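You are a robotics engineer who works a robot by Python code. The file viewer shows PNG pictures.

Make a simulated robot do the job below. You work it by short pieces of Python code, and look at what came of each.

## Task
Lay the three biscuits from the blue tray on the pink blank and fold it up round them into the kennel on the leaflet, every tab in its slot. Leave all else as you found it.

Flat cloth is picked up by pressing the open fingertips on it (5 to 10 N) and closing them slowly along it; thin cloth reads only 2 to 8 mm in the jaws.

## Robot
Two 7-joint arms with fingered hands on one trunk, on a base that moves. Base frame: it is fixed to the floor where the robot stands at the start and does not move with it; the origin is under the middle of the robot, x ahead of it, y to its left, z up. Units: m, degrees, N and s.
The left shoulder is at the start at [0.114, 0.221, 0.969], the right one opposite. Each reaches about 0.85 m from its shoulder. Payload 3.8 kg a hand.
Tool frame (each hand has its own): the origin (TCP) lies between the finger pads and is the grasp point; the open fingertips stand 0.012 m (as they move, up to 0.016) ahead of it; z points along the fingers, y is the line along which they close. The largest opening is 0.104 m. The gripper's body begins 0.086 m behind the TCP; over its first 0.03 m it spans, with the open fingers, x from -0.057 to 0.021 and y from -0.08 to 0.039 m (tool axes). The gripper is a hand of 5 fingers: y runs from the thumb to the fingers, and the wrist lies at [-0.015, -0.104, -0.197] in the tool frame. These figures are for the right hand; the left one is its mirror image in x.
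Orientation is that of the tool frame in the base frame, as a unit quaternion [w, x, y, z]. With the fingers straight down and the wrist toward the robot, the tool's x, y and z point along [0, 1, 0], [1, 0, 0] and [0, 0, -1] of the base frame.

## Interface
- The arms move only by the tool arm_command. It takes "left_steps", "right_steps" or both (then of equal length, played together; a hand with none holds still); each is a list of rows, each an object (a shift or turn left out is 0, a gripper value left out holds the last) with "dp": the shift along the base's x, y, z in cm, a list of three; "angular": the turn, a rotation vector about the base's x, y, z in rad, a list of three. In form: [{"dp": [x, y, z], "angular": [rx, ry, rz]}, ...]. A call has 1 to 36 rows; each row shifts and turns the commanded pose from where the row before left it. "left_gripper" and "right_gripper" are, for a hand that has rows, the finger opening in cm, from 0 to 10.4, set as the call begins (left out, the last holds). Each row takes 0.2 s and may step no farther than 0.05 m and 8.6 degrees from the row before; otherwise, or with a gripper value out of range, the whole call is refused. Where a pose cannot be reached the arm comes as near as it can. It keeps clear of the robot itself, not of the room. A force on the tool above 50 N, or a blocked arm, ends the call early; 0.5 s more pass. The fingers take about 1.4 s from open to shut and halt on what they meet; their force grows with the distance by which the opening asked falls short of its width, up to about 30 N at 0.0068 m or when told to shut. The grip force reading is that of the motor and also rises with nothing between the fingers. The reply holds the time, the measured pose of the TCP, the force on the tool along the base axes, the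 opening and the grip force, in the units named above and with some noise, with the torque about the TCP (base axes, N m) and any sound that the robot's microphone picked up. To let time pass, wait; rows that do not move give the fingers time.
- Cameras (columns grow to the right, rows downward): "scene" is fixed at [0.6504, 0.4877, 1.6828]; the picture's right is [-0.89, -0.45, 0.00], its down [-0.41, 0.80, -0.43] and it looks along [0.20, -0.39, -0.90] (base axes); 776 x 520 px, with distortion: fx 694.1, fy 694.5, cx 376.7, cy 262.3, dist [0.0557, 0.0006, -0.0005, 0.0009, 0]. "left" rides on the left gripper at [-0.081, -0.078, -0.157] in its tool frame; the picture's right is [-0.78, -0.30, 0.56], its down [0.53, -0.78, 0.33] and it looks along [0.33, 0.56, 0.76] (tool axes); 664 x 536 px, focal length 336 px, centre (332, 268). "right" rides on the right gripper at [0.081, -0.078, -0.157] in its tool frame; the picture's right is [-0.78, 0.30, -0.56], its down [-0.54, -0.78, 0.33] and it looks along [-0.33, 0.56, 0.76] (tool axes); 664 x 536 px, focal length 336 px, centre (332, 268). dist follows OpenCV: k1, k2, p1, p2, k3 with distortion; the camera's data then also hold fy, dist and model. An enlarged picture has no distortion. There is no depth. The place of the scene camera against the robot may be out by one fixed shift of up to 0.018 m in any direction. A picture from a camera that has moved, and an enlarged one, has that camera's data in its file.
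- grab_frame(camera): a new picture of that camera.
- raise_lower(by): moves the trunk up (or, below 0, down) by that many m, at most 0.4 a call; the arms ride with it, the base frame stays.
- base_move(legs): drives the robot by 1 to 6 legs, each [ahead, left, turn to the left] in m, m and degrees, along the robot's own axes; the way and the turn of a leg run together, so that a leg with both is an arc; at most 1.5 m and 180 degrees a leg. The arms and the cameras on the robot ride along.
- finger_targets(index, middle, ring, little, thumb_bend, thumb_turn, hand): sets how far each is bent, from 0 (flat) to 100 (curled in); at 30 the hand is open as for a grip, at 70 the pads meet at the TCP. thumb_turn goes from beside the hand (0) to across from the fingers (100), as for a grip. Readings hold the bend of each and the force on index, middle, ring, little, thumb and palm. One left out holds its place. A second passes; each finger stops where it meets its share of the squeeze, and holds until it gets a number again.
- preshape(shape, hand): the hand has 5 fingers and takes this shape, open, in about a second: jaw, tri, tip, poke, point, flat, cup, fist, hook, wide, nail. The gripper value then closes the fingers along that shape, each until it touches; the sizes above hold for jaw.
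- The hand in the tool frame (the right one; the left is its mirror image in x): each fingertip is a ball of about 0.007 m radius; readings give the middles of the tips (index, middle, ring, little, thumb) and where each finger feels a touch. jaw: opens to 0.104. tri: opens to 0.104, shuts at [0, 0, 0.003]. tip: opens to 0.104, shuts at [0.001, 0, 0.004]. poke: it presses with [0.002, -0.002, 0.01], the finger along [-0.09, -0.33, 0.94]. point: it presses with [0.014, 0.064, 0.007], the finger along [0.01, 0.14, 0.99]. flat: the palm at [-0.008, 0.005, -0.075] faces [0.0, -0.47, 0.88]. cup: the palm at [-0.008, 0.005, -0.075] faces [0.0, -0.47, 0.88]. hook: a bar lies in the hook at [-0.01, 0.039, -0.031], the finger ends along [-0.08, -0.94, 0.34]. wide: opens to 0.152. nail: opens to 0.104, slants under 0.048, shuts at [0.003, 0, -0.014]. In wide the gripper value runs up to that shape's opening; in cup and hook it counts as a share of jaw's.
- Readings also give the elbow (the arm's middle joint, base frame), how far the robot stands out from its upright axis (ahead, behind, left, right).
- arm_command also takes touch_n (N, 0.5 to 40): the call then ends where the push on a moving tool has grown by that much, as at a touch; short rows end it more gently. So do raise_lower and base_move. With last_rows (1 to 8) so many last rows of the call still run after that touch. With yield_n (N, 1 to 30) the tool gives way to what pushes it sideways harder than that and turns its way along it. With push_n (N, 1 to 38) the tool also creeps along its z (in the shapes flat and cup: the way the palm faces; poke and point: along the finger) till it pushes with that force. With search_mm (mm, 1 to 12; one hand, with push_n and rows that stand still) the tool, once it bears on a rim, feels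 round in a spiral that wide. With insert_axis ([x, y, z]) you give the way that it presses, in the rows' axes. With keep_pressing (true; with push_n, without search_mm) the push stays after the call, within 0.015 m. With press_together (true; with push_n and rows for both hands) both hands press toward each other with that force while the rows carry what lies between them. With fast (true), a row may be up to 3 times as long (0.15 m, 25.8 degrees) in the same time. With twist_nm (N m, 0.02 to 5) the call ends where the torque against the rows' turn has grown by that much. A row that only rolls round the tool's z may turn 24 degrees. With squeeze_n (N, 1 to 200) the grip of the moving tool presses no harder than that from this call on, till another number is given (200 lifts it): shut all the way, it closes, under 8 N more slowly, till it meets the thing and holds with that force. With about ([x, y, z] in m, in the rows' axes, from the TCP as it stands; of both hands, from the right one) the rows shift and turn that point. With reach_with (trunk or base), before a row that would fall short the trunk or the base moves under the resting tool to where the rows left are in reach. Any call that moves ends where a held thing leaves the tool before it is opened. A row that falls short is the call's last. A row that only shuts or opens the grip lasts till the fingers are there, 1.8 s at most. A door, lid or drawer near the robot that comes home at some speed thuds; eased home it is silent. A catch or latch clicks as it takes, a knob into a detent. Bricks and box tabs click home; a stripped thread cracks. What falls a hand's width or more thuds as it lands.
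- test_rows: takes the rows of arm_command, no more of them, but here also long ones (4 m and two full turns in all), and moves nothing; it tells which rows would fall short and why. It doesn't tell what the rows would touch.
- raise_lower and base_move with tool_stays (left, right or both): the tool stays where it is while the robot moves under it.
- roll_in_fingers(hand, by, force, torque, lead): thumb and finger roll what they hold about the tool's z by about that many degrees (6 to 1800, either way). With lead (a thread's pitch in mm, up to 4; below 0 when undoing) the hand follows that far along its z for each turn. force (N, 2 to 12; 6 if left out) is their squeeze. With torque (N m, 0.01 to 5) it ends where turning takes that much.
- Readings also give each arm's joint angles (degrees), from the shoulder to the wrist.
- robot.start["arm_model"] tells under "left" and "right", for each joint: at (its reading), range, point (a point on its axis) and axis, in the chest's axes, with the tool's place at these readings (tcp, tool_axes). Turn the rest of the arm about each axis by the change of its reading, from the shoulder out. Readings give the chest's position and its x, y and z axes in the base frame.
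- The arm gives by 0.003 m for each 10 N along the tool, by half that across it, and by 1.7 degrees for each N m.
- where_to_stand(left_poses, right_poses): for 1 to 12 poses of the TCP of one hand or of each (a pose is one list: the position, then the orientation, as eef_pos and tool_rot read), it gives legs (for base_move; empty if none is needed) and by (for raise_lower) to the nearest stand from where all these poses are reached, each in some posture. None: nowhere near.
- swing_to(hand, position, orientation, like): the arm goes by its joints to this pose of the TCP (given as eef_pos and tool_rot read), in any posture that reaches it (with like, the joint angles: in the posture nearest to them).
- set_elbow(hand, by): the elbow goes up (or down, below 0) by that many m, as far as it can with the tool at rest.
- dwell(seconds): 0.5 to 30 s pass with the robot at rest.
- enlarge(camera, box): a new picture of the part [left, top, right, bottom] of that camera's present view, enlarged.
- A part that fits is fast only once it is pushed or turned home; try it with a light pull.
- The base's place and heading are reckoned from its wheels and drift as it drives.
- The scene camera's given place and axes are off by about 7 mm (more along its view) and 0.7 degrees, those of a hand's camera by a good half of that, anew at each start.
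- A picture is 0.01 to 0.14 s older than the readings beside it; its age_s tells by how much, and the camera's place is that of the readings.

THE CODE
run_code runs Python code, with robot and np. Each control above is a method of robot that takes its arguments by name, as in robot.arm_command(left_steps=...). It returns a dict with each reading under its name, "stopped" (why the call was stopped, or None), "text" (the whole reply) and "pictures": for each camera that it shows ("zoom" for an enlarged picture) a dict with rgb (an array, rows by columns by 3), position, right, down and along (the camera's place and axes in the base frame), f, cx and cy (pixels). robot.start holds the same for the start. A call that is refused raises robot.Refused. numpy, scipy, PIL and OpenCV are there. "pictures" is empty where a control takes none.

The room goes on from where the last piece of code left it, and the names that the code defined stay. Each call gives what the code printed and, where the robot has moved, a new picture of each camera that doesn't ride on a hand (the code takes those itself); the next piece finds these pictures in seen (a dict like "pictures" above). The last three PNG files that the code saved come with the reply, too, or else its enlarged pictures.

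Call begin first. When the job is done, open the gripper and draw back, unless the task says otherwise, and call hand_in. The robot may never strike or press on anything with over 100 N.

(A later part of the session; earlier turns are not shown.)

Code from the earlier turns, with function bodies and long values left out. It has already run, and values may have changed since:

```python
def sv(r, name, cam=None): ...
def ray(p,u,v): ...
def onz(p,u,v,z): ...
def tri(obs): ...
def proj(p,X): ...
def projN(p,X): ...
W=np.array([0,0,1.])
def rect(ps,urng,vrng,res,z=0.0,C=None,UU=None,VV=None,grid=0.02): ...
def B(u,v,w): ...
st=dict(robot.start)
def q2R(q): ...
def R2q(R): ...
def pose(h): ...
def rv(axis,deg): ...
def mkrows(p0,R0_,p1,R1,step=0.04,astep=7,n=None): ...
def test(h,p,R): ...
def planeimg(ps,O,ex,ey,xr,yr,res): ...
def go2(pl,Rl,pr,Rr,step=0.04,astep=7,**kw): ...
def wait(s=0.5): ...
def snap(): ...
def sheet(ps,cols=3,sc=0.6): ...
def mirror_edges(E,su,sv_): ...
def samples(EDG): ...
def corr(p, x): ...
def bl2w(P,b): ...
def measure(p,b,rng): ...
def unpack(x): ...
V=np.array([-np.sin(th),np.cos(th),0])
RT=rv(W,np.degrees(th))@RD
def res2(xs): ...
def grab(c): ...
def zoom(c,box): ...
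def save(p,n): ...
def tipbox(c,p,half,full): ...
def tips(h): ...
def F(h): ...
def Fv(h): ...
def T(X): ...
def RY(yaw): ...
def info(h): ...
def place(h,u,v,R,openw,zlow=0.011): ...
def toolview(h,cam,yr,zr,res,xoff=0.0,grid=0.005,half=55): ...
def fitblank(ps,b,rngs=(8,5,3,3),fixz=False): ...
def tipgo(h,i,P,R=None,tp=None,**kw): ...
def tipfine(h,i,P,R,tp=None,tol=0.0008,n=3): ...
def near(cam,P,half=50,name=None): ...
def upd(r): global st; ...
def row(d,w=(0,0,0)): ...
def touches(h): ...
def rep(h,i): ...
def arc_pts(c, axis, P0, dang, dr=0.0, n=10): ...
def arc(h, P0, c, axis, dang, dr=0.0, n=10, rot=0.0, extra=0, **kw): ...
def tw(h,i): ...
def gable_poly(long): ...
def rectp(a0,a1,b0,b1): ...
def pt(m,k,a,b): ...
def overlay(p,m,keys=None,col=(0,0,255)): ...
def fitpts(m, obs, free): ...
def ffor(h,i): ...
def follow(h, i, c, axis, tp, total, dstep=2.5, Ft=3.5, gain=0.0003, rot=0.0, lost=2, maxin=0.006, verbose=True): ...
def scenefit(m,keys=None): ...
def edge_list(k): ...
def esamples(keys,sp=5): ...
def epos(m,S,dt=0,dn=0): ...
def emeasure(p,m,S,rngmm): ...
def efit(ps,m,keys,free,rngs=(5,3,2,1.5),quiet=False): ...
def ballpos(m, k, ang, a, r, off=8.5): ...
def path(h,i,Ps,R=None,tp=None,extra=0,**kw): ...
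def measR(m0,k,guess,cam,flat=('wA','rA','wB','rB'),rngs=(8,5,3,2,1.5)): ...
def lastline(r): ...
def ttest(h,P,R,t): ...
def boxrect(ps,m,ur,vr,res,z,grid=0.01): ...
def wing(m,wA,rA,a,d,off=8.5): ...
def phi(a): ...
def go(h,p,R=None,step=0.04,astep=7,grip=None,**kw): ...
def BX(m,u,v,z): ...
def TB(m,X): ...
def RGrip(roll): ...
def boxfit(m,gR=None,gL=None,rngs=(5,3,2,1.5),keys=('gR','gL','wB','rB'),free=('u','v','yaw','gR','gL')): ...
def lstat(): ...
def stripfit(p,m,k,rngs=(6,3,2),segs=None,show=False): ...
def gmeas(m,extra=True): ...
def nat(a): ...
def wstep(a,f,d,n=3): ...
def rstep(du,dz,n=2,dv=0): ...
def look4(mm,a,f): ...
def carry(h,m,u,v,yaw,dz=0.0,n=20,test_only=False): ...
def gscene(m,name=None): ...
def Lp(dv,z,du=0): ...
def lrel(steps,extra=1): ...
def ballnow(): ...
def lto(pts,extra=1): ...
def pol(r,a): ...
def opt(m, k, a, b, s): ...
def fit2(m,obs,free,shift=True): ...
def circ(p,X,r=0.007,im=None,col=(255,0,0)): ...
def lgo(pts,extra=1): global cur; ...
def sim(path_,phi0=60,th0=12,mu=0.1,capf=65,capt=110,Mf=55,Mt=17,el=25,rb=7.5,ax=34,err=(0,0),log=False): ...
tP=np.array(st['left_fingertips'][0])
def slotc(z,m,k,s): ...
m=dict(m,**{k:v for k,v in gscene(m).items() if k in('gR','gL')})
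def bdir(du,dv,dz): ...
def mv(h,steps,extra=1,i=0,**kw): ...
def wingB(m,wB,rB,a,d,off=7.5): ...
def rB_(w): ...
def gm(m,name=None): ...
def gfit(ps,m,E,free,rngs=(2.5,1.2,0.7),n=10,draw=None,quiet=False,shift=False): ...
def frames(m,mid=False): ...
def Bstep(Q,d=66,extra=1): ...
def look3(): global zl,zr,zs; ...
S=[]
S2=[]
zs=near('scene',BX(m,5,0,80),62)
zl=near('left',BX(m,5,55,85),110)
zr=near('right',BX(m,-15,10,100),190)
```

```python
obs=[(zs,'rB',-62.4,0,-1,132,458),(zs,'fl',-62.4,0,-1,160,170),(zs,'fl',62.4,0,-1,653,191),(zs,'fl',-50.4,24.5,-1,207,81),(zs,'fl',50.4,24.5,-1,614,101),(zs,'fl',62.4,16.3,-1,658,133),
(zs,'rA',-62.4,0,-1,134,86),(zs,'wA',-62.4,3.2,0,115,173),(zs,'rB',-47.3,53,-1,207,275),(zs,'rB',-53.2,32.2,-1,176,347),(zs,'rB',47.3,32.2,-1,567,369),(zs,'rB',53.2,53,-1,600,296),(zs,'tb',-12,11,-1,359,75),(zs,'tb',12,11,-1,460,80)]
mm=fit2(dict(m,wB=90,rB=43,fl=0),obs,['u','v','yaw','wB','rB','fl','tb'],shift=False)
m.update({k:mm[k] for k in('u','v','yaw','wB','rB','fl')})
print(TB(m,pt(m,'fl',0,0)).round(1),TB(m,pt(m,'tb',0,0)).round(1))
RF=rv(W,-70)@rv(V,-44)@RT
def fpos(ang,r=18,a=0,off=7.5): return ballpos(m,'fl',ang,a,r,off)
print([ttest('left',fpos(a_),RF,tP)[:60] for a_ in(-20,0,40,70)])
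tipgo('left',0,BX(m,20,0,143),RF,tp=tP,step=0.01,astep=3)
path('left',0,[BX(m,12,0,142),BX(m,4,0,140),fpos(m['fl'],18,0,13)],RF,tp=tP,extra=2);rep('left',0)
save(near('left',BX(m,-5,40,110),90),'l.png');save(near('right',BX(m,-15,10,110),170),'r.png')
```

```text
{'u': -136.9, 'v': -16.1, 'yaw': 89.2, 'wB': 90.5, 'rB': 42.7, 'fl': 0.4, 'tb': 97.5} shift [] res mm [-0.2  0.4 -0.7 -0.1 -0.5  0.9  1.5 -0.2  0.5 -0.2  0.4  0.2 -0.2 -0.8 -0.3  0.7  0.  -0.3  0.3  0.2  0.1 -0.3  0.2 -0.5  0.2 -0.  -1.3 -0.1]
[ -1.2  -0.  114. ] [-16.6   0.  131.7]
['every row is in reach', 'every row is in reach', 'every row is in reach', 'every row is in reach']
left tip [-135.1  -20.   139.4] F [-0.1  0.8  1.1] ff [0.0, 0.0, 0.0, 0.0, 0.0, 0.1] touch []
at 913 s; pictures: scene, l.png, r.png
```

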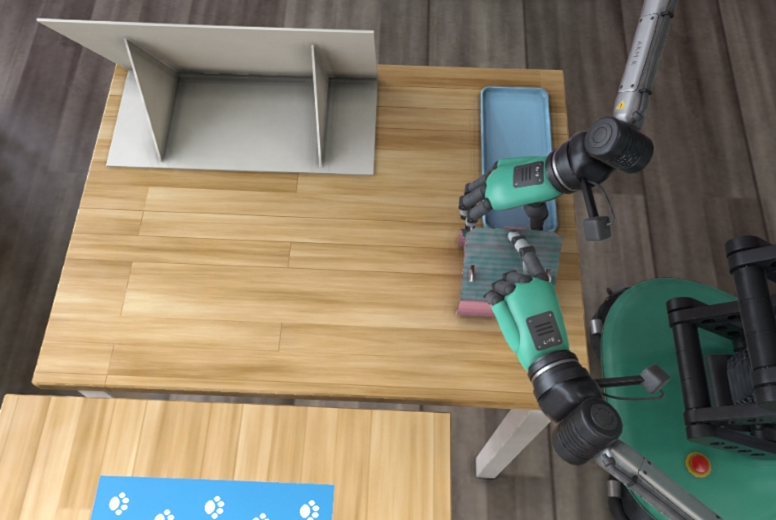

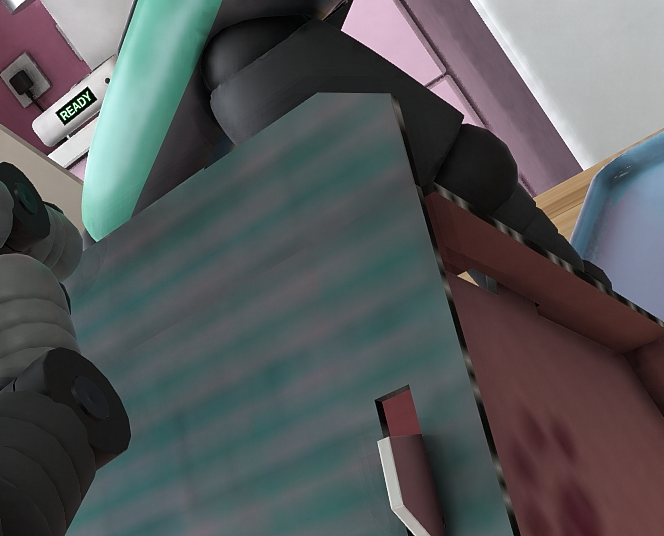

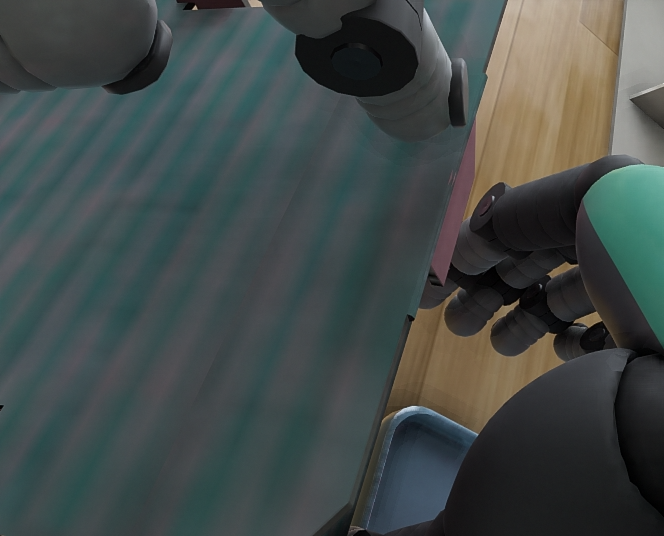

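```python
m.update(wB=90,rB=44.5)
def Fstep(A,r=17,off=7.5):
    path('left',0,[fpos(a_,r,0,off) for a_ in A],RF,tp=tP,extra=1)
    c=tw('left',0);print(A[-1],'tip',TB(m,tips('left')[0]).round(1),'f',ffor('left',0),'touch',None if c is None else TB(m,c).round(1),'R',st['right_finger forces'],Fv('left').round(1))
S=[]
for A in((-14,-8,-2,4,10),(14,18,22,26),(30,34,38,42),(45,48,51)):
    Fstep(A);S.append(near('left',BX(m,5,58,100),70))
    if ffor('left',0)>6: break
sheet(S,2,0.7).save('l.png');save(near('right',BX(m,-15,10,110),170),'r.png')
```

```text
10 tip [-10.   -1.2 129.5] f 0.1 touch None R [0.1, 0.1, 0.0, 0.1, 0.1, 0.0] [ 0.1 -0.   0.5]
26 tip [-11.5  -1.6 125.8] f 1.0 touch [-14.5  -1.1 122.5] R [0.3, 0.0, 0.1, 0.0, 0.3, 0.0] [-0.3  1.5  1.6]
42 tip [-17.5  -1.8 123.2] f 2.2 touch [-17.3  -1.5 118.2] R [0.7, 0.0, 0.1, 0.1, 0.8, 0.1] [0.  2.1 2.7]
51 tip [-17.9  -0.4 116.7] f 2.0 touch [-18.3  -0.3 112.2] R [0.5, 0.0, 0.0, 0.0, 0.4, 0.1] [-0.2  0.5  2.2]
at 918 s; pictures: scene, l.png, r.png
```

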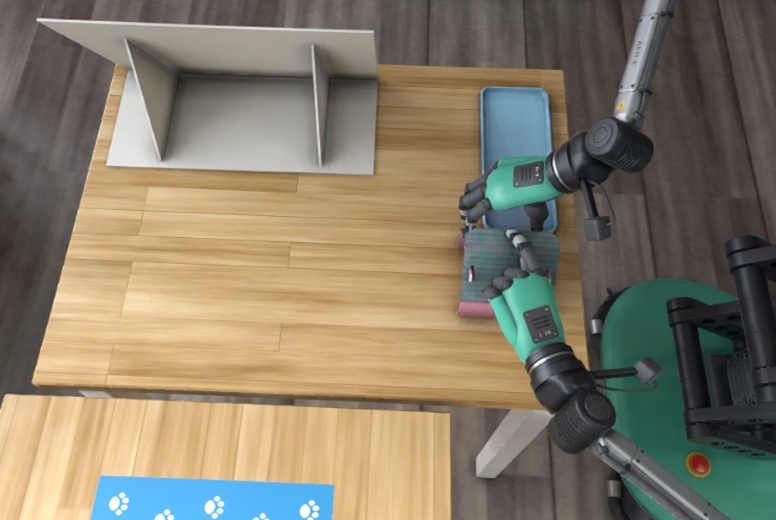

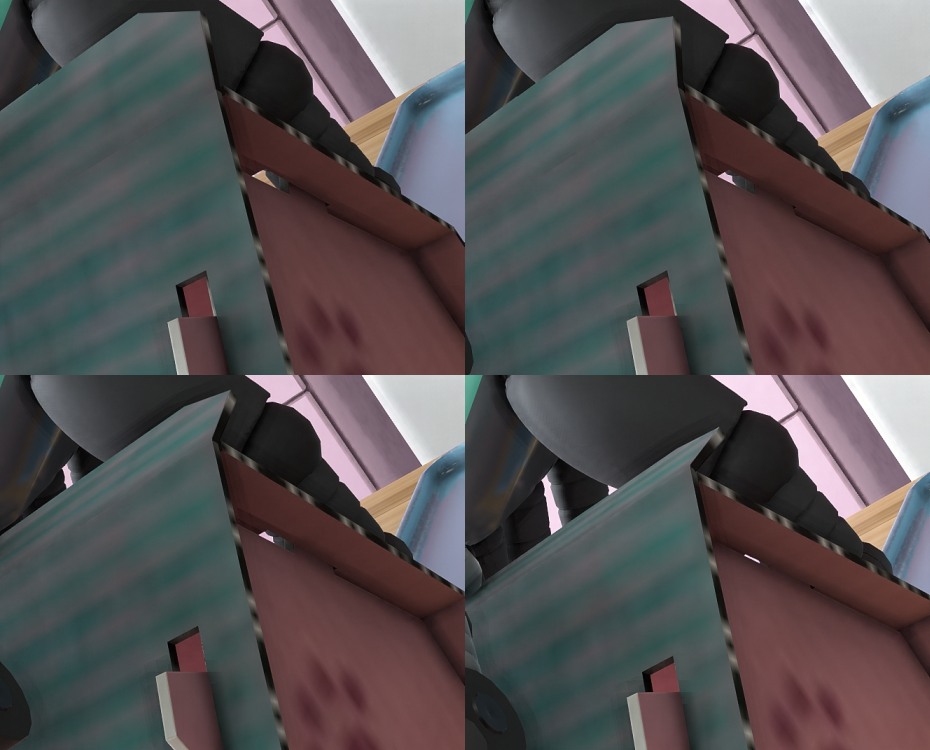

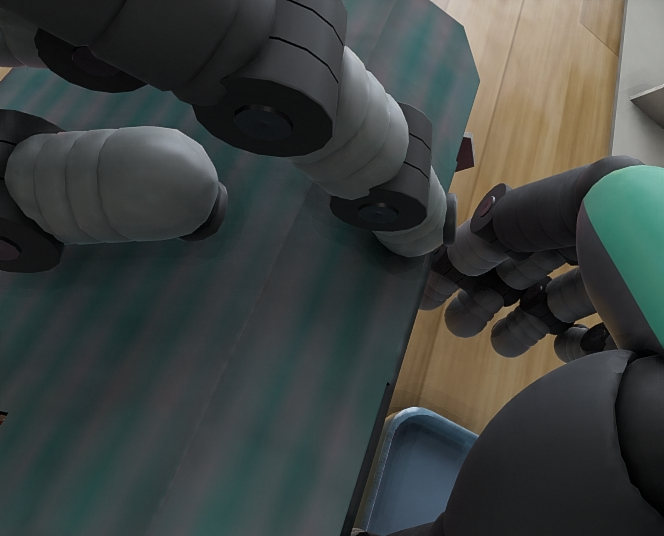

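```python
mv('right',[(-0.7,0,0)]*6+[(-3,0,0)]*3);rep('left',0)
p,R=pose('right');go('right',p+bdir(-45,0,35),R,step=0.02)
p,R=pose('right');go('right',p+bdir(-25,0,60),R,step=0.02)
upd(robot.preshape(shape='point',hand='right'));wait(0.5)
tR=np.array(st['right_fingertips'][0]);print(tR)
RG=rv(W,58)@rv(V,-50)@RT
print([ttest('right',BX(m,u_,0,z_),RG,tR)[:80] for u_,z_ in((-90,140),(-58,110),(-30,97))])
```

```text
STOPPED: stopped in row 4 (right hand): the held thing left the tool; the commanded pose is now the measured one
r tip [-64.7 -44.2  40.8] f 0.3 touch None | other [1.6, 0.1, 0.0, 0.0, 0.1, 0.0]
left tip [-137.1  -34.3  117.4] F [0.6 0.5 1.8] ff [1.6, 0.1, 0.0, 0.0, 0.1, 0.0] touch [[-136.2, -34.8, 111.6]]
[ 0.0135  0.0626 -0.0003]
['every row is in reach', 'every row is in reach', 'every row is in reach']
at 924 s; pictures: scene
```

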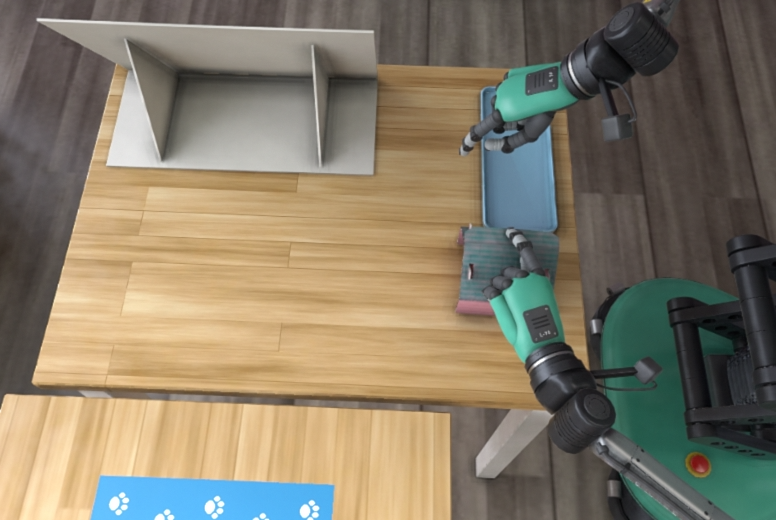

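```python
tipgo('right',0,BX(m,-100,0,140),RG,tp=tR,step=0.02,astep=5)
tipgo('right',0,BX(m,-66,0,112),RG,tp=tR,step=0.01);rep('left',0);rep('right',0)
zr=near('right',BX(m,-20,10,95),110);save(zr,'r.png');save(grab('right'),'r0.png');zl=near('left',BX(m,10,55,60),130);save(zl,'l.png')
```

```text
left tip [-137.   -34.8  117.5] F [ 0.2 -0.4  1.7] ff [1.6, 0.0, 0.0, 0.0, 0.0, 0.0] touch [[-137.2, -34.3, 111.8]]
right tip [-136.1  -81.2  110.6] F [-0.3 -0.1 -0.7] ff [0.1, 0.1, 0.0, 0.1, 0.1, 0.0] touch []
at 930 s; pictures: scene, r.png, r0.png, l.png
```

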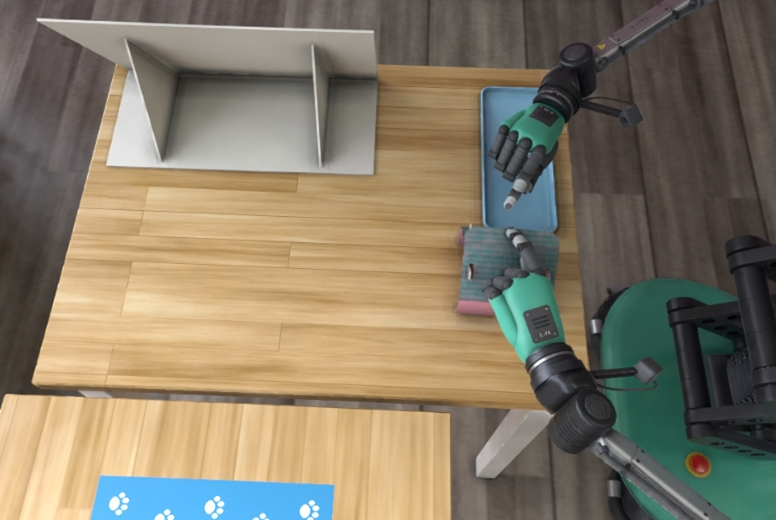

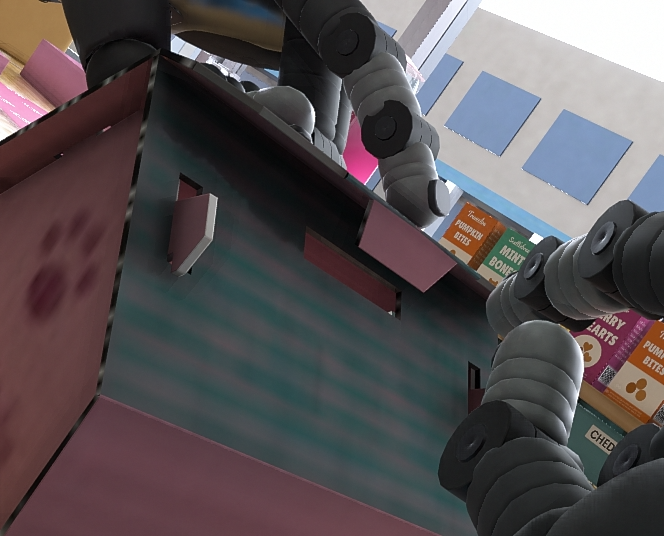

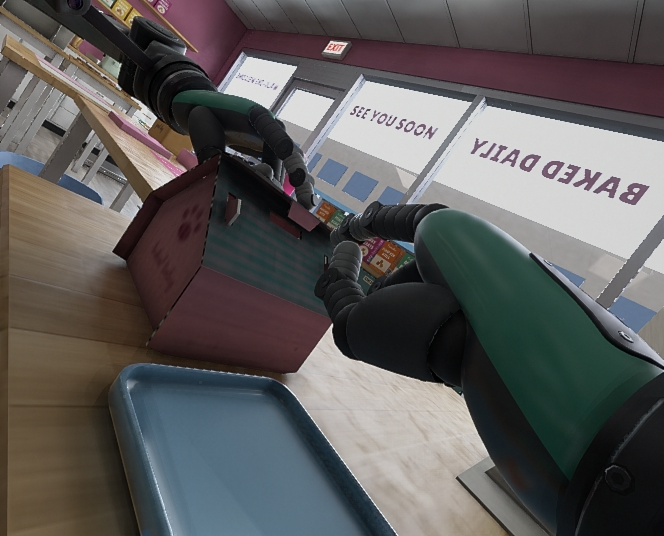

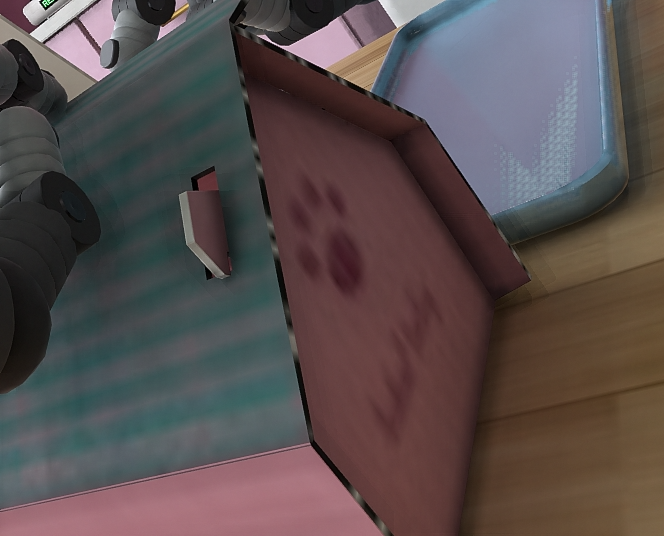

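```python
a=near('left',BX(m,32,52,80),26);b=near('right',BX(m,-36,52,80),26);c_=near('scene',BX(m,33,-51,82),20);d_=near('scene',BX(m,33,51,82),20)
sheet([a,b,c_,d_],2,0.7).save('l.png')
zr=near('right',BX(m,-22,0,100),50);save(zr,'r.png')
zs=near('scene',BX(m,5,0,80),62);save(zs,'s.png')
```

```text
at 930 s; pictures: l.png, r.png, s.png
```

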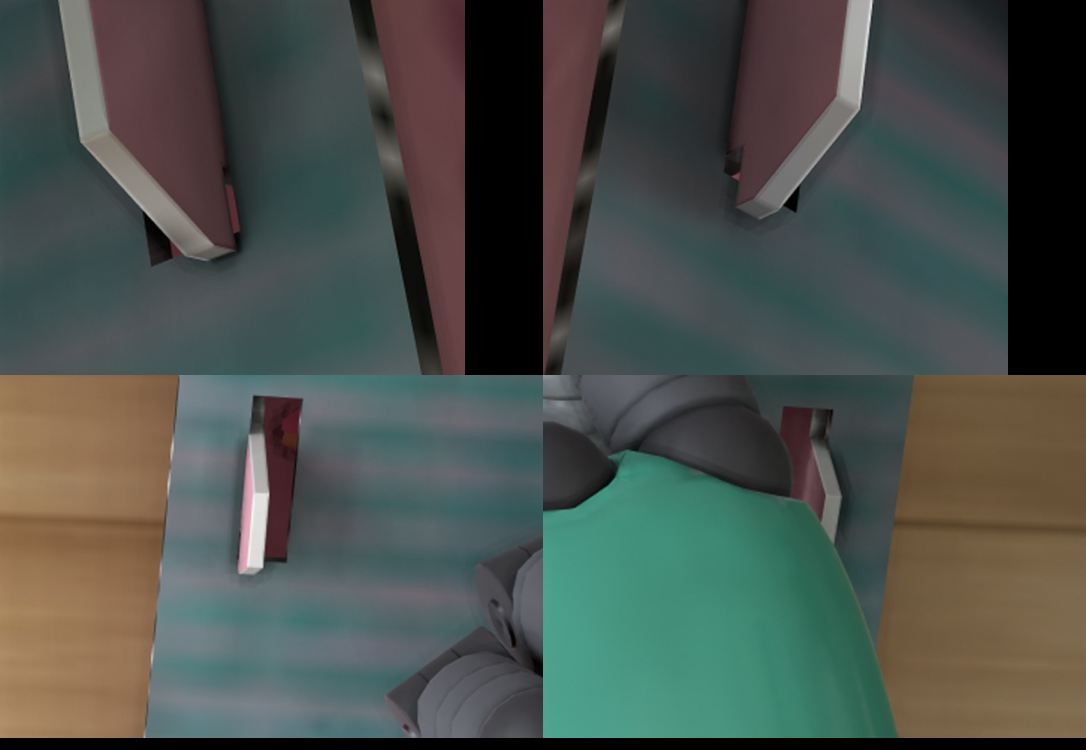

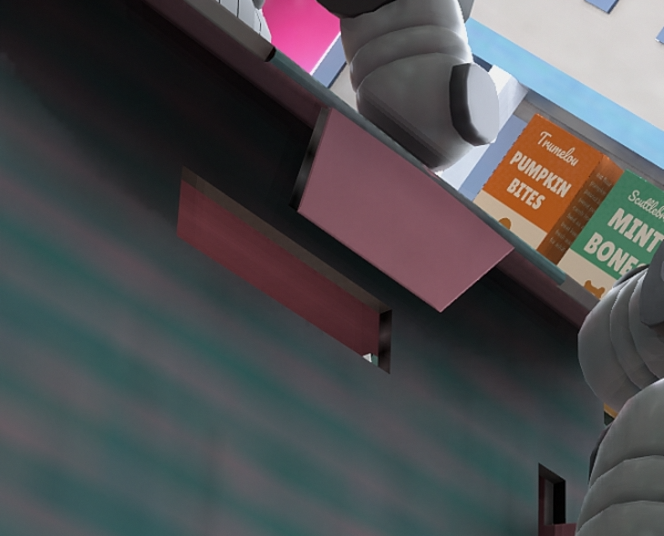

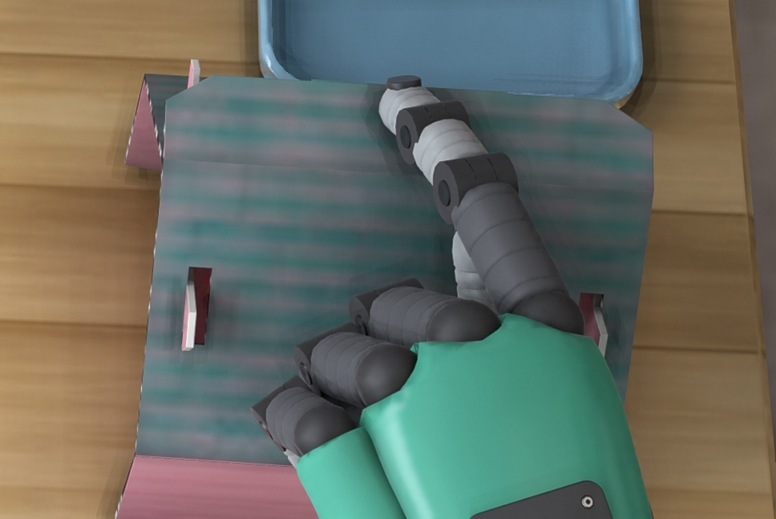

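```python
obsS=[(zs,'rB',-62.4,0,-1,135,454),(zs,'fl',-62.4,0,-1,162,160),(zs,'fl',62.4,0,-1,653,192),(zs,'fl',-50.4,24.5,-1,209,75),(zs,'fl',50.4,24.5,-1,611,105),(zs,'fl',62.4,16.3,-1,652,132),
(zs,'rA',-62.4,0,-1,144,73),(zs,'wA',-62.4,3.2,0,125,163),(zs,'rB',-47.3,53,-1,212,268),(zs,'rB',-47.3,32.2,-1,206,345)]
obsR=[(zr,'tb',12,11,-1,298,211),(zr,'tb',-12,11,-1,441,312),(zr,'tb',16,0,-1,332,108),(zr,'tb',-16,0,-1,514,247),(zr,'rA',17.4,52,-1,177,234),(zr,'rA',-17.4,52,-1,390,374),(zr,'rA',17.4,60.6,-1,182,166),(zr,'rA',-17.4,60.6,-1,393,308),(zr,'rA',-47.3,53,-1,538,463)]
mm=fit2(dict(m,wB=86,rB=47,fl=45,tb=95,wA=90,rA=43.5),obsS+obsR,['u','v','yaw','wB','rB','fl','tb','rA'])
def land(mm):
    o,e1,e2=frames(mm,mid=True)['rA'];n=(frames(mm)['rA'][0]-o);n=-n/np.linalg.norm(n)
    for nm,X in(('flap hinge',opt(mm,'fl',0,0,0)),('tab hinge',opt(mm,'tb',0,0,0)),('tip outer',opt(mm,'tb',0,11,-1)),('tip inner',opt(mm,'tb',0,11,1))): print(nm,'d %.1f h %.1f'%((X-o)@e2*1000,(X-o)@n*1000-1),end=' | ')
    print()
for f_ in(mm['fl'],55,62,68,75): print(round(f_),end=' ');land(dict(mm,fl=f_))
```

```text
{'u': -137.5, 'v': -19.4, 'yaw': 88.2, 'wB': 87.1, 'rB': 48.5, 'fl': 41.7, 'tb': 89.2, 'rA': 45.2} shift [ 1.4 -0.1  0.6  0.9] res mm [-0.2  0.4  0.3 -0.2  0.6 -0.   0.8  0.3 -1.3 -0.8  0.4  0.5  0.1  0.  -0.1  0.  -0.1  0.1 -0.6 -0.2  0.   0.2 -0.2  0.2  0.1 -0.4  0.1  0.   0.2  0.1 -0.2
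 -0.1  0.4 -0.1 -0.2  0.1 -0.2  0.2  0.2 -0.   0.1  0.1]
42 flap hinge d 79.0 h -0.2 | tab hinge d 62.4 h 17.9 | tip outer d 53.6 h 11.3 | tip inner d 54.9 h 9.8 | 
55 flap hinge d 79.0 h -0.2 | tab hinge d 58.7 h 13.6 | tip outer d 51.6 h 5.1 | tip inner d 53.2 h 4.0 | 
62 flap hinge d 79.0 h -0.2 | tab hinge d 57.2 h 11.0 | tip outer d 51.2 h 1.7 | tip inner d 52.9 h 0.8 | 
68 flap hinge d 79.0 h -0.2 | tab hinge d 56.2 h 8.7 | tip outer d 51.1 h -1.2 | tip inner d 53.0 h -1.9 | 
75 flap hinge d 79.0 h -0.2 | tab hinge d 55.2 h 5.8 | tip outer d 51.4 h -4.6 | tip inner d 53.4 h -5.1 |
at 930 s; pictures: none, as the robot has not moved
```

```python
m.update({k:mm[k] for k in('u','v','yaw','wB','rB','fl','tb','rA')});m['wA']=90
mv('left',[(-0.05,0,-0.8)]*6)
path('right',0,[BX(m,u_,0,z_) for u_,z_ in((-60,108),(-54,104),(-48,101),(-43,99))],RG,tp=tR,extra=2)
print(TB(m,tips('right')).round(1)[[0,4]],st['right_finger forces'])
zr=near('right',BX(m,-25,0,100),56);save(zr,'r.png');save(near('right',BX(m,-35,20,85),130),'r0.png');save(near('left',BX(m,32,52,80),26),'l.png')
```

```text
l tip [-17.4  -1.1 115.1] f 2.6 touch [-15.9  -0.5 111. ] | other [0.0, 0.0, 0.0, 0.0, 0.0, 0.1]
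[[-44.2   1.   99.6]
 [-76.2  26.   92.2]] [0.0, 0.0, 0.1, 0.0, 0.0, 0.1]
at 933 s; pictures: scene, r.png, r0.png, l.png
```

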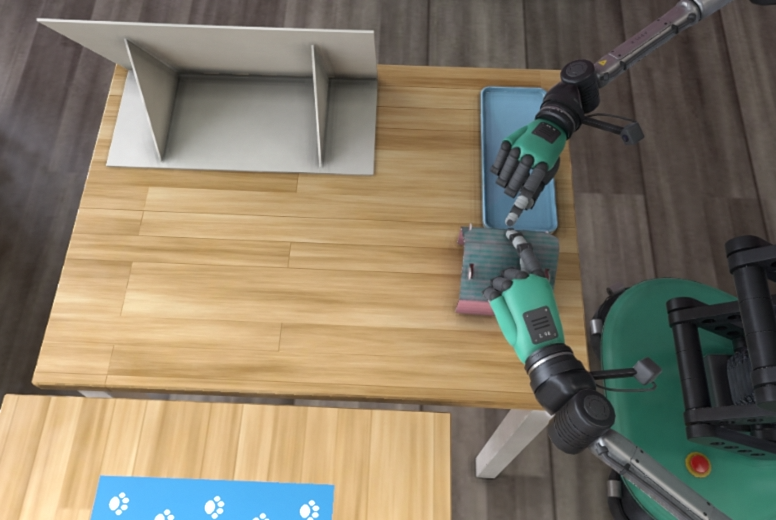

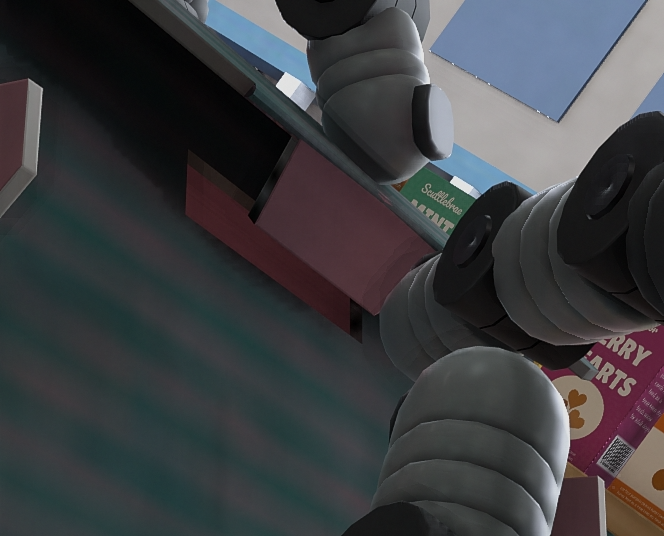

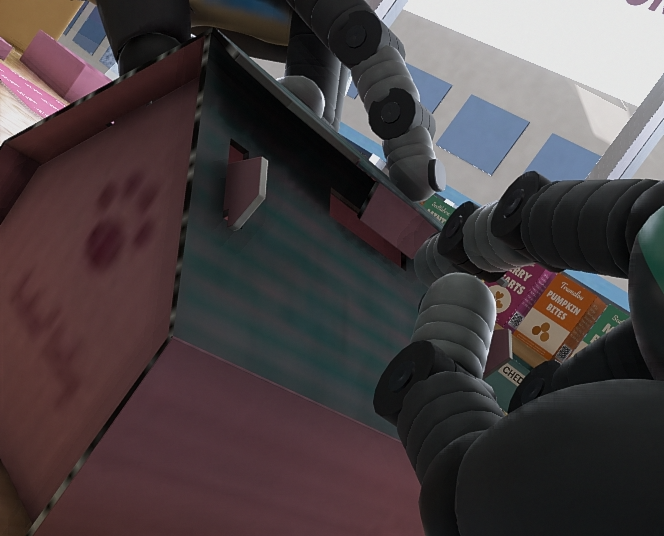

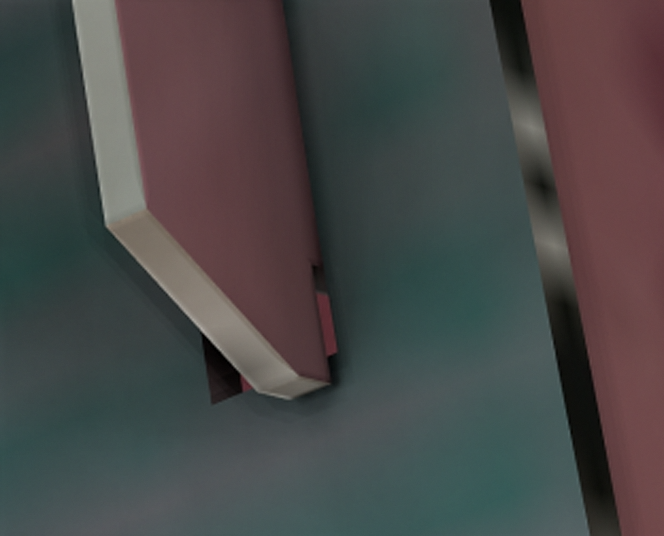

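```python
def tabpos(z,slot,pts):
    # slot: {(a,d):px}; pts: [(name,a,px)]
    sh=np.mean([np.array(px)-proj(z,opt(m,'rA',a,d,-1)) for (a,d),px in slot.items()],0)
    o=opt(m,'rA',0,0,-1);_,e1,e2=frames(m)['rA'];n=o-opt(m,'rA',0,0,0);n/=np.linalg.norm(n)
    print('res',[(np.array(px)-proj(z,opt(m,'rA',a,d,-1))-sh).round(1).tolist() for (a,d),px in slot.items()])
    for nm,a,px in pts:
        c,dd=ray(z,px[0]-sh[0],px[1]-sh[1]);t=(a/1000-(c-o)@e1)/(dd@e1);X=c+t*dd
        print(nm,'d %.1f h %.1f'%((X-o)@e2*1000,(X-o)@n*1000))
tabpos(zr,{(17.4,60.6):(188,150),(17.4,52):(186,214),(-17.4,52):(361,343)},[('near tip',12,(256,224)),('far tip',-12,(376,315)),('near root',16,(301,140))])
```

```text
res [[-1.0, 0.1], [0.6, -0.4], [0.4, 0.3]]
near tip d 51.6 h 5.8
far tip d 51.5 h 5.9
near root d 57.2 h 14.7
at 933 s; pictures: none, as the robot has not moved
```

```python
mv('left',[(0.1,0,-0.7)]*4)
mv('right',[(2,0,-0.4)]*4)
for k in range(7):
    mv('right',[(0.6,0,0)]*2)
    if ffor('right',0)>0.25: break
zr=near('right',BX(m,-22,4,100),44);save(zr,'r.png');save(near('scene',BX(m,-15,0,100),45),'s.png')
```

```text
l tip [-14.9  -1.3 112.1] f 3.0 touch [-14.   -2.  107.6] | other [0.1, 0.0, 0.0, 0.1, 0.0, 0.0]
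r tip [-35.8   1.4  97.8] f 0.1 touch None | other [3.0, 0.0, 0.1, 0.0, 0.1, 0.0]
r tip [-35.1   1.9  98.3] f 0.1 touch None | other [3.0, 0.1, 0.0, 0.0, 0.0, 0.1]
r tip [-34.1   0.8  98.1] f 0.0 touch None | other [3.1, 0.1, 0.0, 0.1, 0.0, 0.0]
r tip [-32.9   0.3  96.4] f 0.0 touch None | other [2.9, 0.1, 0.1, 0.0, 0.1, 0.0]
r tip [-32.3   0.8  98.5] f 0.0 touch None | other [3.0, 0.0, 0.1, 0.1, 0.0, 0.0]
r tip [-32.5   0.2  97.9] f 0.0 touch None | other [2.7, 0.1, 0.0, 0.0, 0.0, 0.0]
r tip [-30.4   1.   97.8] f 0.3 touch None | other [2.6, 0.0, 0.0, 0.0, 0.0, 0.1]
at 940 s; pictures: scene, r.png, s.png
```

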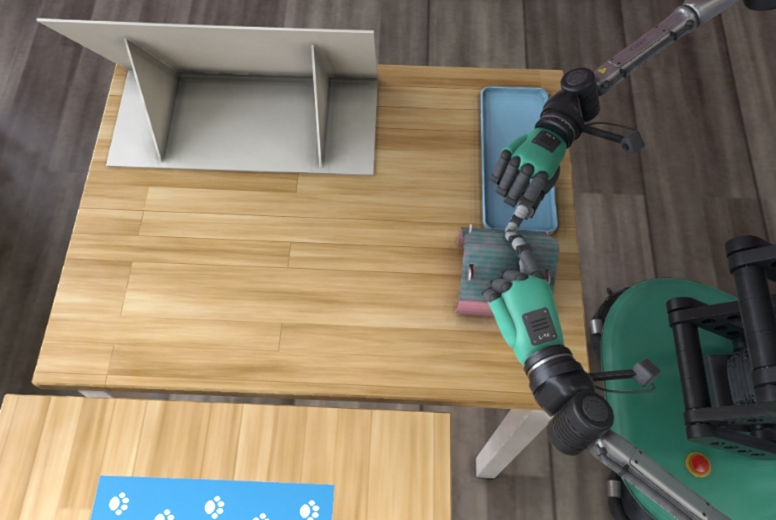

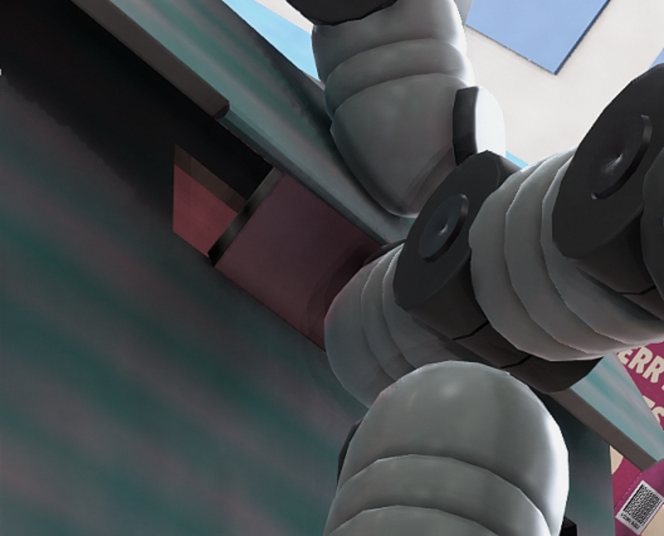

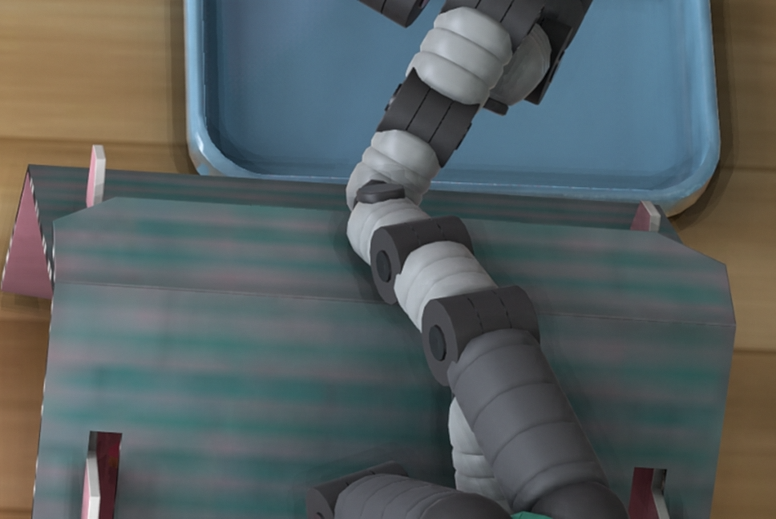

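```python
tabpos(zr,{(17.4,60.6):(174,144),(17.4,52):(172,232)},[('near tip',12,(214,267)),('near root',16,(283,174))])
S=[]
for k in range(2):
    mv('right',[(0.55,0,0.1)]*2);S.append(near('right',BX(m,-20,8,99),34))
sheet(S,2,0.9).save('r.png');rep('left',0)
```

```text
res [[-0.5, -0.2], [0.5, 0.2]]
near tip d 51.2 h 0.5
near root d 54.8 h 10.1
r tip [-28.3   1.8  96.8] f 1.5 touch [-20.2   1.1  96.9] | other [2.5, 0.0, 0.0, 0.0, 0.0, 0.0]
r tip [-28.3   1.5  98.2] f 1.2 touch [-19.8   1.5  99.5] | other [2.4, 0.0, 0.0, 0.1, 0.0, 0.0]
left tip [-136.3  -32.4  111.4] F [-0.2 -0.4  2.4] ff [2.4, 0.0, 0.0, 0.1, 0.0, 0.0] touch [[-137.4, -32.1, 107.4]]
at 942 s; pictures: scene, r.png
```

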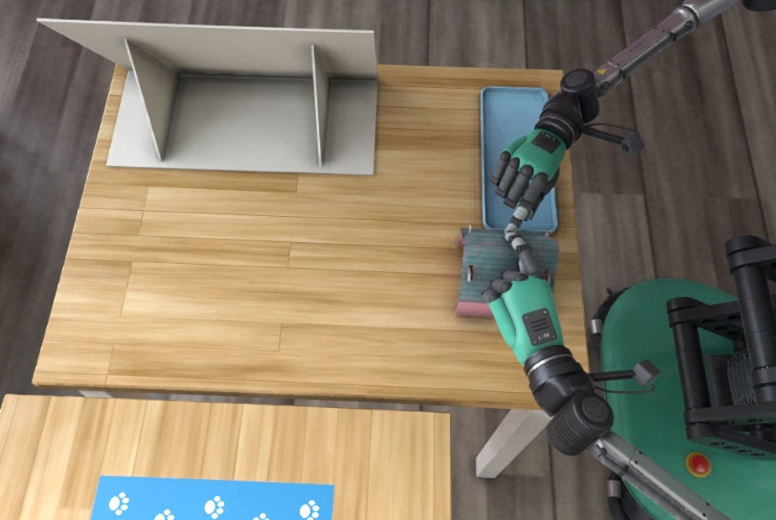

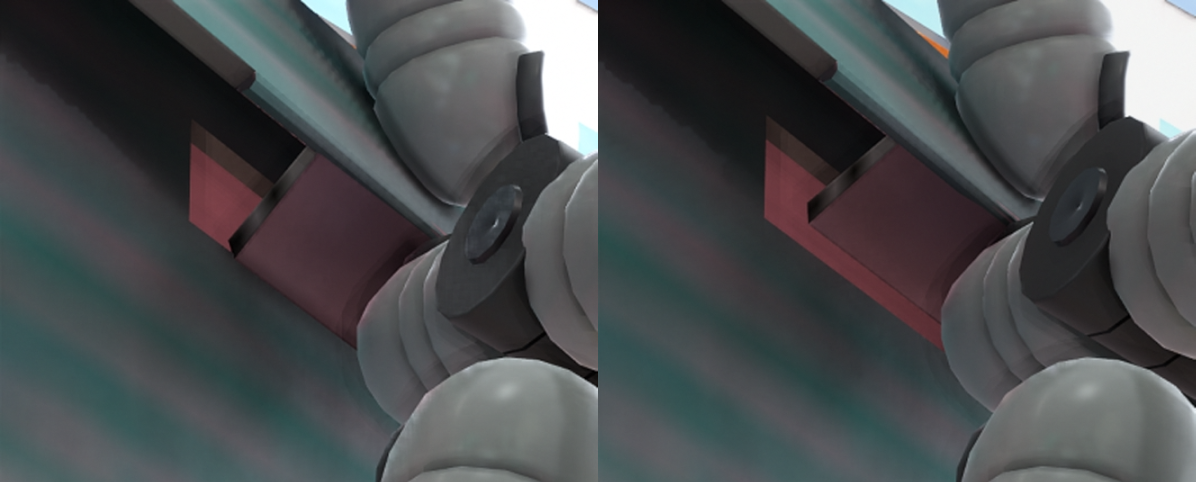

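```python
S=[]
for k in range(2):
    mv('left',[(0.1,0,-0.8)]*2);S.append(near('right',BX(m,-18,8,99),34))
sheet(S,2,0.9).save('r.png');rep('right',0)
```

```text
l tip [-14.6  -1.7 112.7] f 3.0 touch [-12.8  -2.5 108. ] | other [1.1, 0.0, 0.0, 0.1, 0.1, 0.1]
l tip [-14.3  -1.8 112.3] f 3.2 touch [-13.2  -2.3 108.3] | other [1.1, 0.0, 0.0, 0.1, 0.0, 0.0]
right tip [-139.3  -47.    98.2] F [ 0.3 -0.4 -1.4] ff [1.1, 0.0, 0.0, 0.1, 0.0, 0.0] touch [[-138.9, -39.3, 100.7]]
at 943 s; pictures: scene, r.png
```

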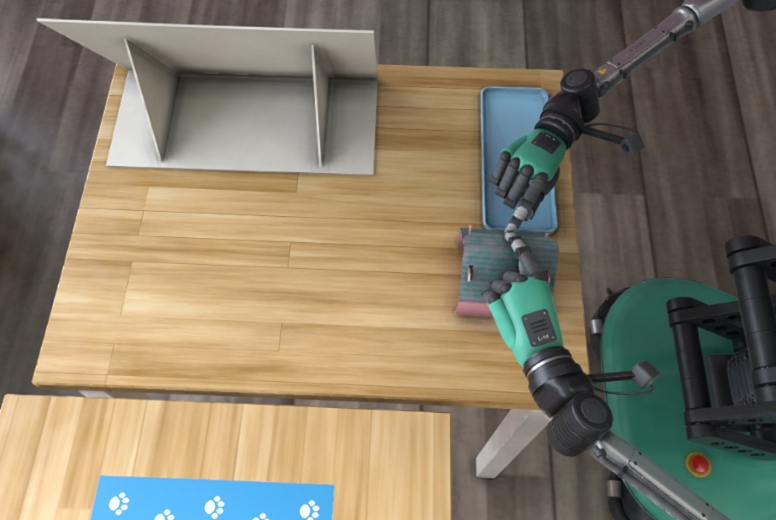

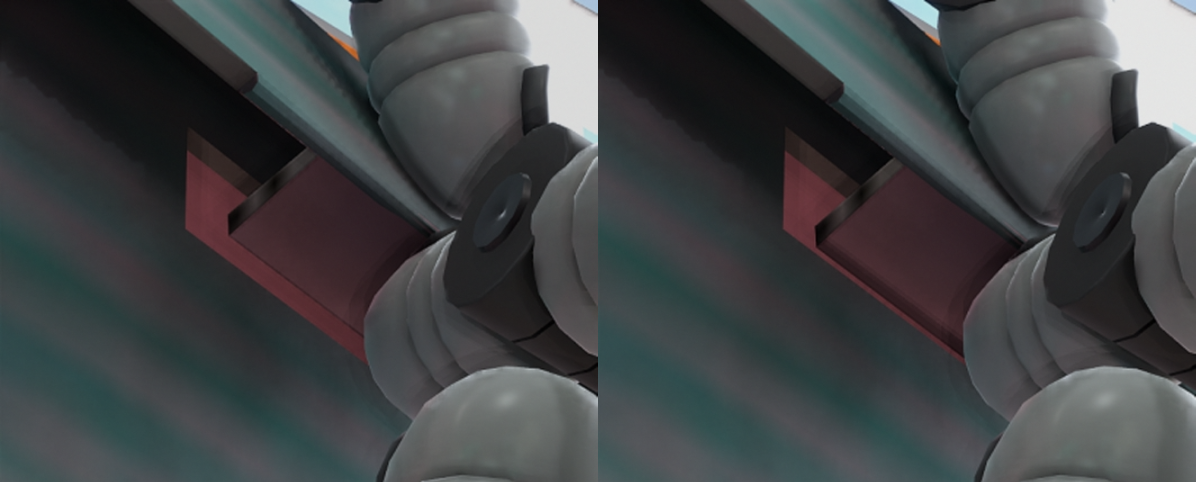

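```python
f_=lambda x,y:((x-598)/0.9,y/0.9)
tabpos(S[1],{(17.4,60.6):f_(785,127),(17.4,52):f_(783,230)},[('near tip',12,f_(816,246)),('near root',16,f_(902,165))])
S=[]
for k in range(2):
    mv('left',[(0.1,0,-0.8)]*2);S.append(near('right',BX(m,-18,8,99),34))
sheet(S,2,0.9).save('r.png');rep('right',0)
save(near('left',BX(m,20,52,90),60),'l.png')
```

```text
res [[-0.7, -0.0], [0.7, 0.0]]
near tip d 53.8 h -1.0
near root d 54.9 h 9.2
l tip [-14.4  -1.5 110.2] f 4.0 touch [-12.2  -1.1 104.8] | other [1.7, 0.0, 0.1, 0.0, 0.0, 0.0]
l tip [-15.2  -2.4 109.5] f 4.6 touch [-12.1  -2.2 105.4] | other [2.2, 0.0, 0.1, 0.1, 0.1, 0.1]
right tip [-139.1  -47.4   97.2] F [ 0.6 -1.8 -1.9] ff [2.2, 0.0, 0.1, 0.1, 0.1, 0.1] touch [[-139.0, -37.8, 97.9]]
at 945 s; pictures: scene, r.png, l.png
```

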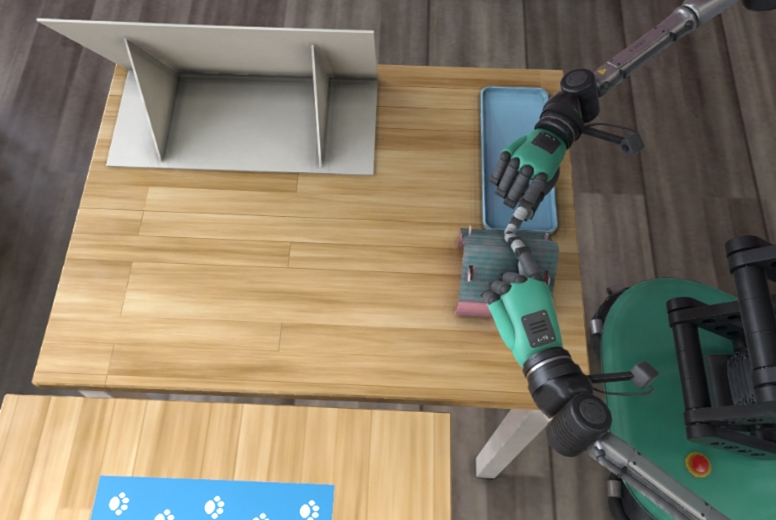

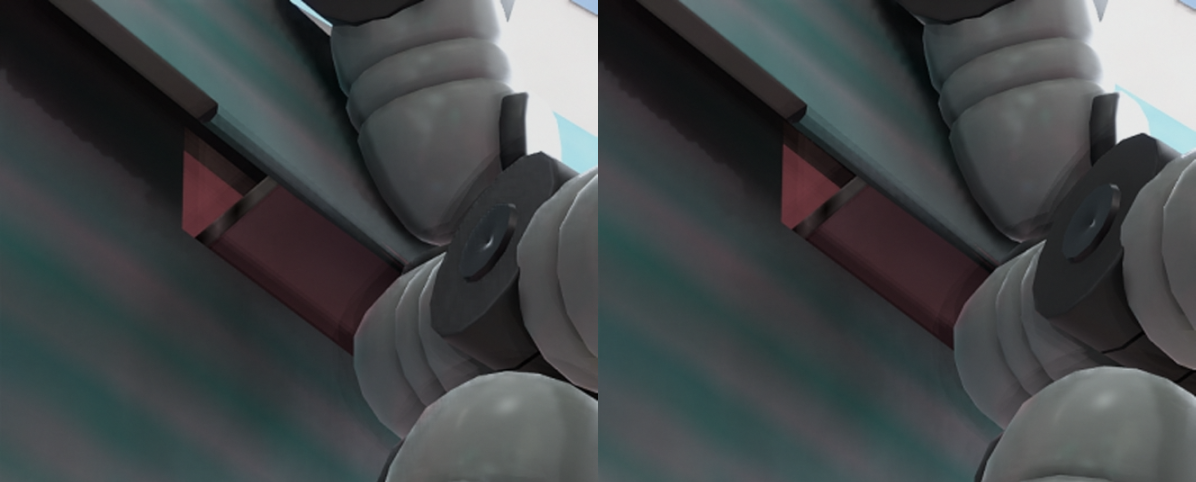

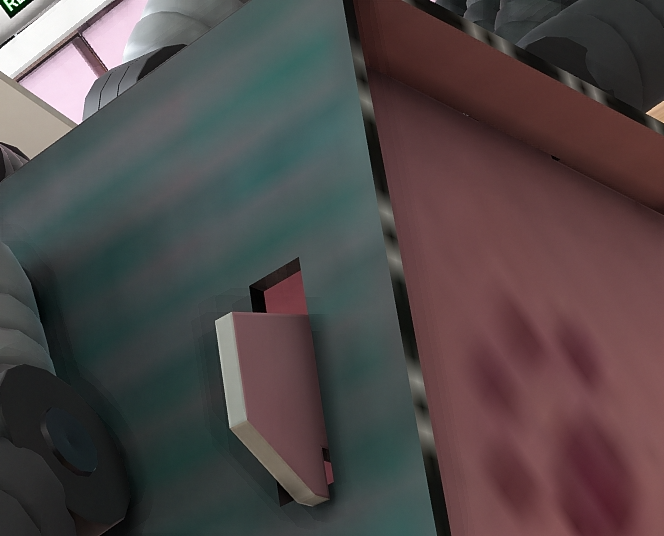

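```python
print(st['left_finger forces'],TB(m,tips('left'))[[0,4]].round(1))
mv('right',[(-0.6,0,-0.1)]*4)
mv('right',[(-1.5,0,0)]*4+[(-3,0,1.5)]*3);rep('left',0)
zr=near('right',BX(m,-18,8,99),44);save(zr,'r.png');save(near('right',BX(m,-15,25,90),120),'r0.png')
```

```text
[4.6, 0.1, 0.0, 0.0, 0.1, 0.1] [[-15.2  -2.4 109.5]
 [ 22.   17.3 106.3]]
r tip [-30.9   1.4  95.7] f 0.0 touch None | other [3.3, 0.0, 0.1, 0.0, 1.6, 0.0]
SOUND: heard: click
r tip [-42.8   1.4 101.4] f 0.0 touch None | other [3.3, 0.0, 0.0, 0.1, 2.3, 0.1]
left tip [-137.   -32.3  107.6] F [-0.   0.1  5.8] ff [3.3, 0.0, 0.0, 0.1, 2.3, 0.1] touch [[-135.4, -29.3, 102.4], [-158.6, 14.5, 83.3]]
at 949 s; pictures: scene, r.png, r0.png
```

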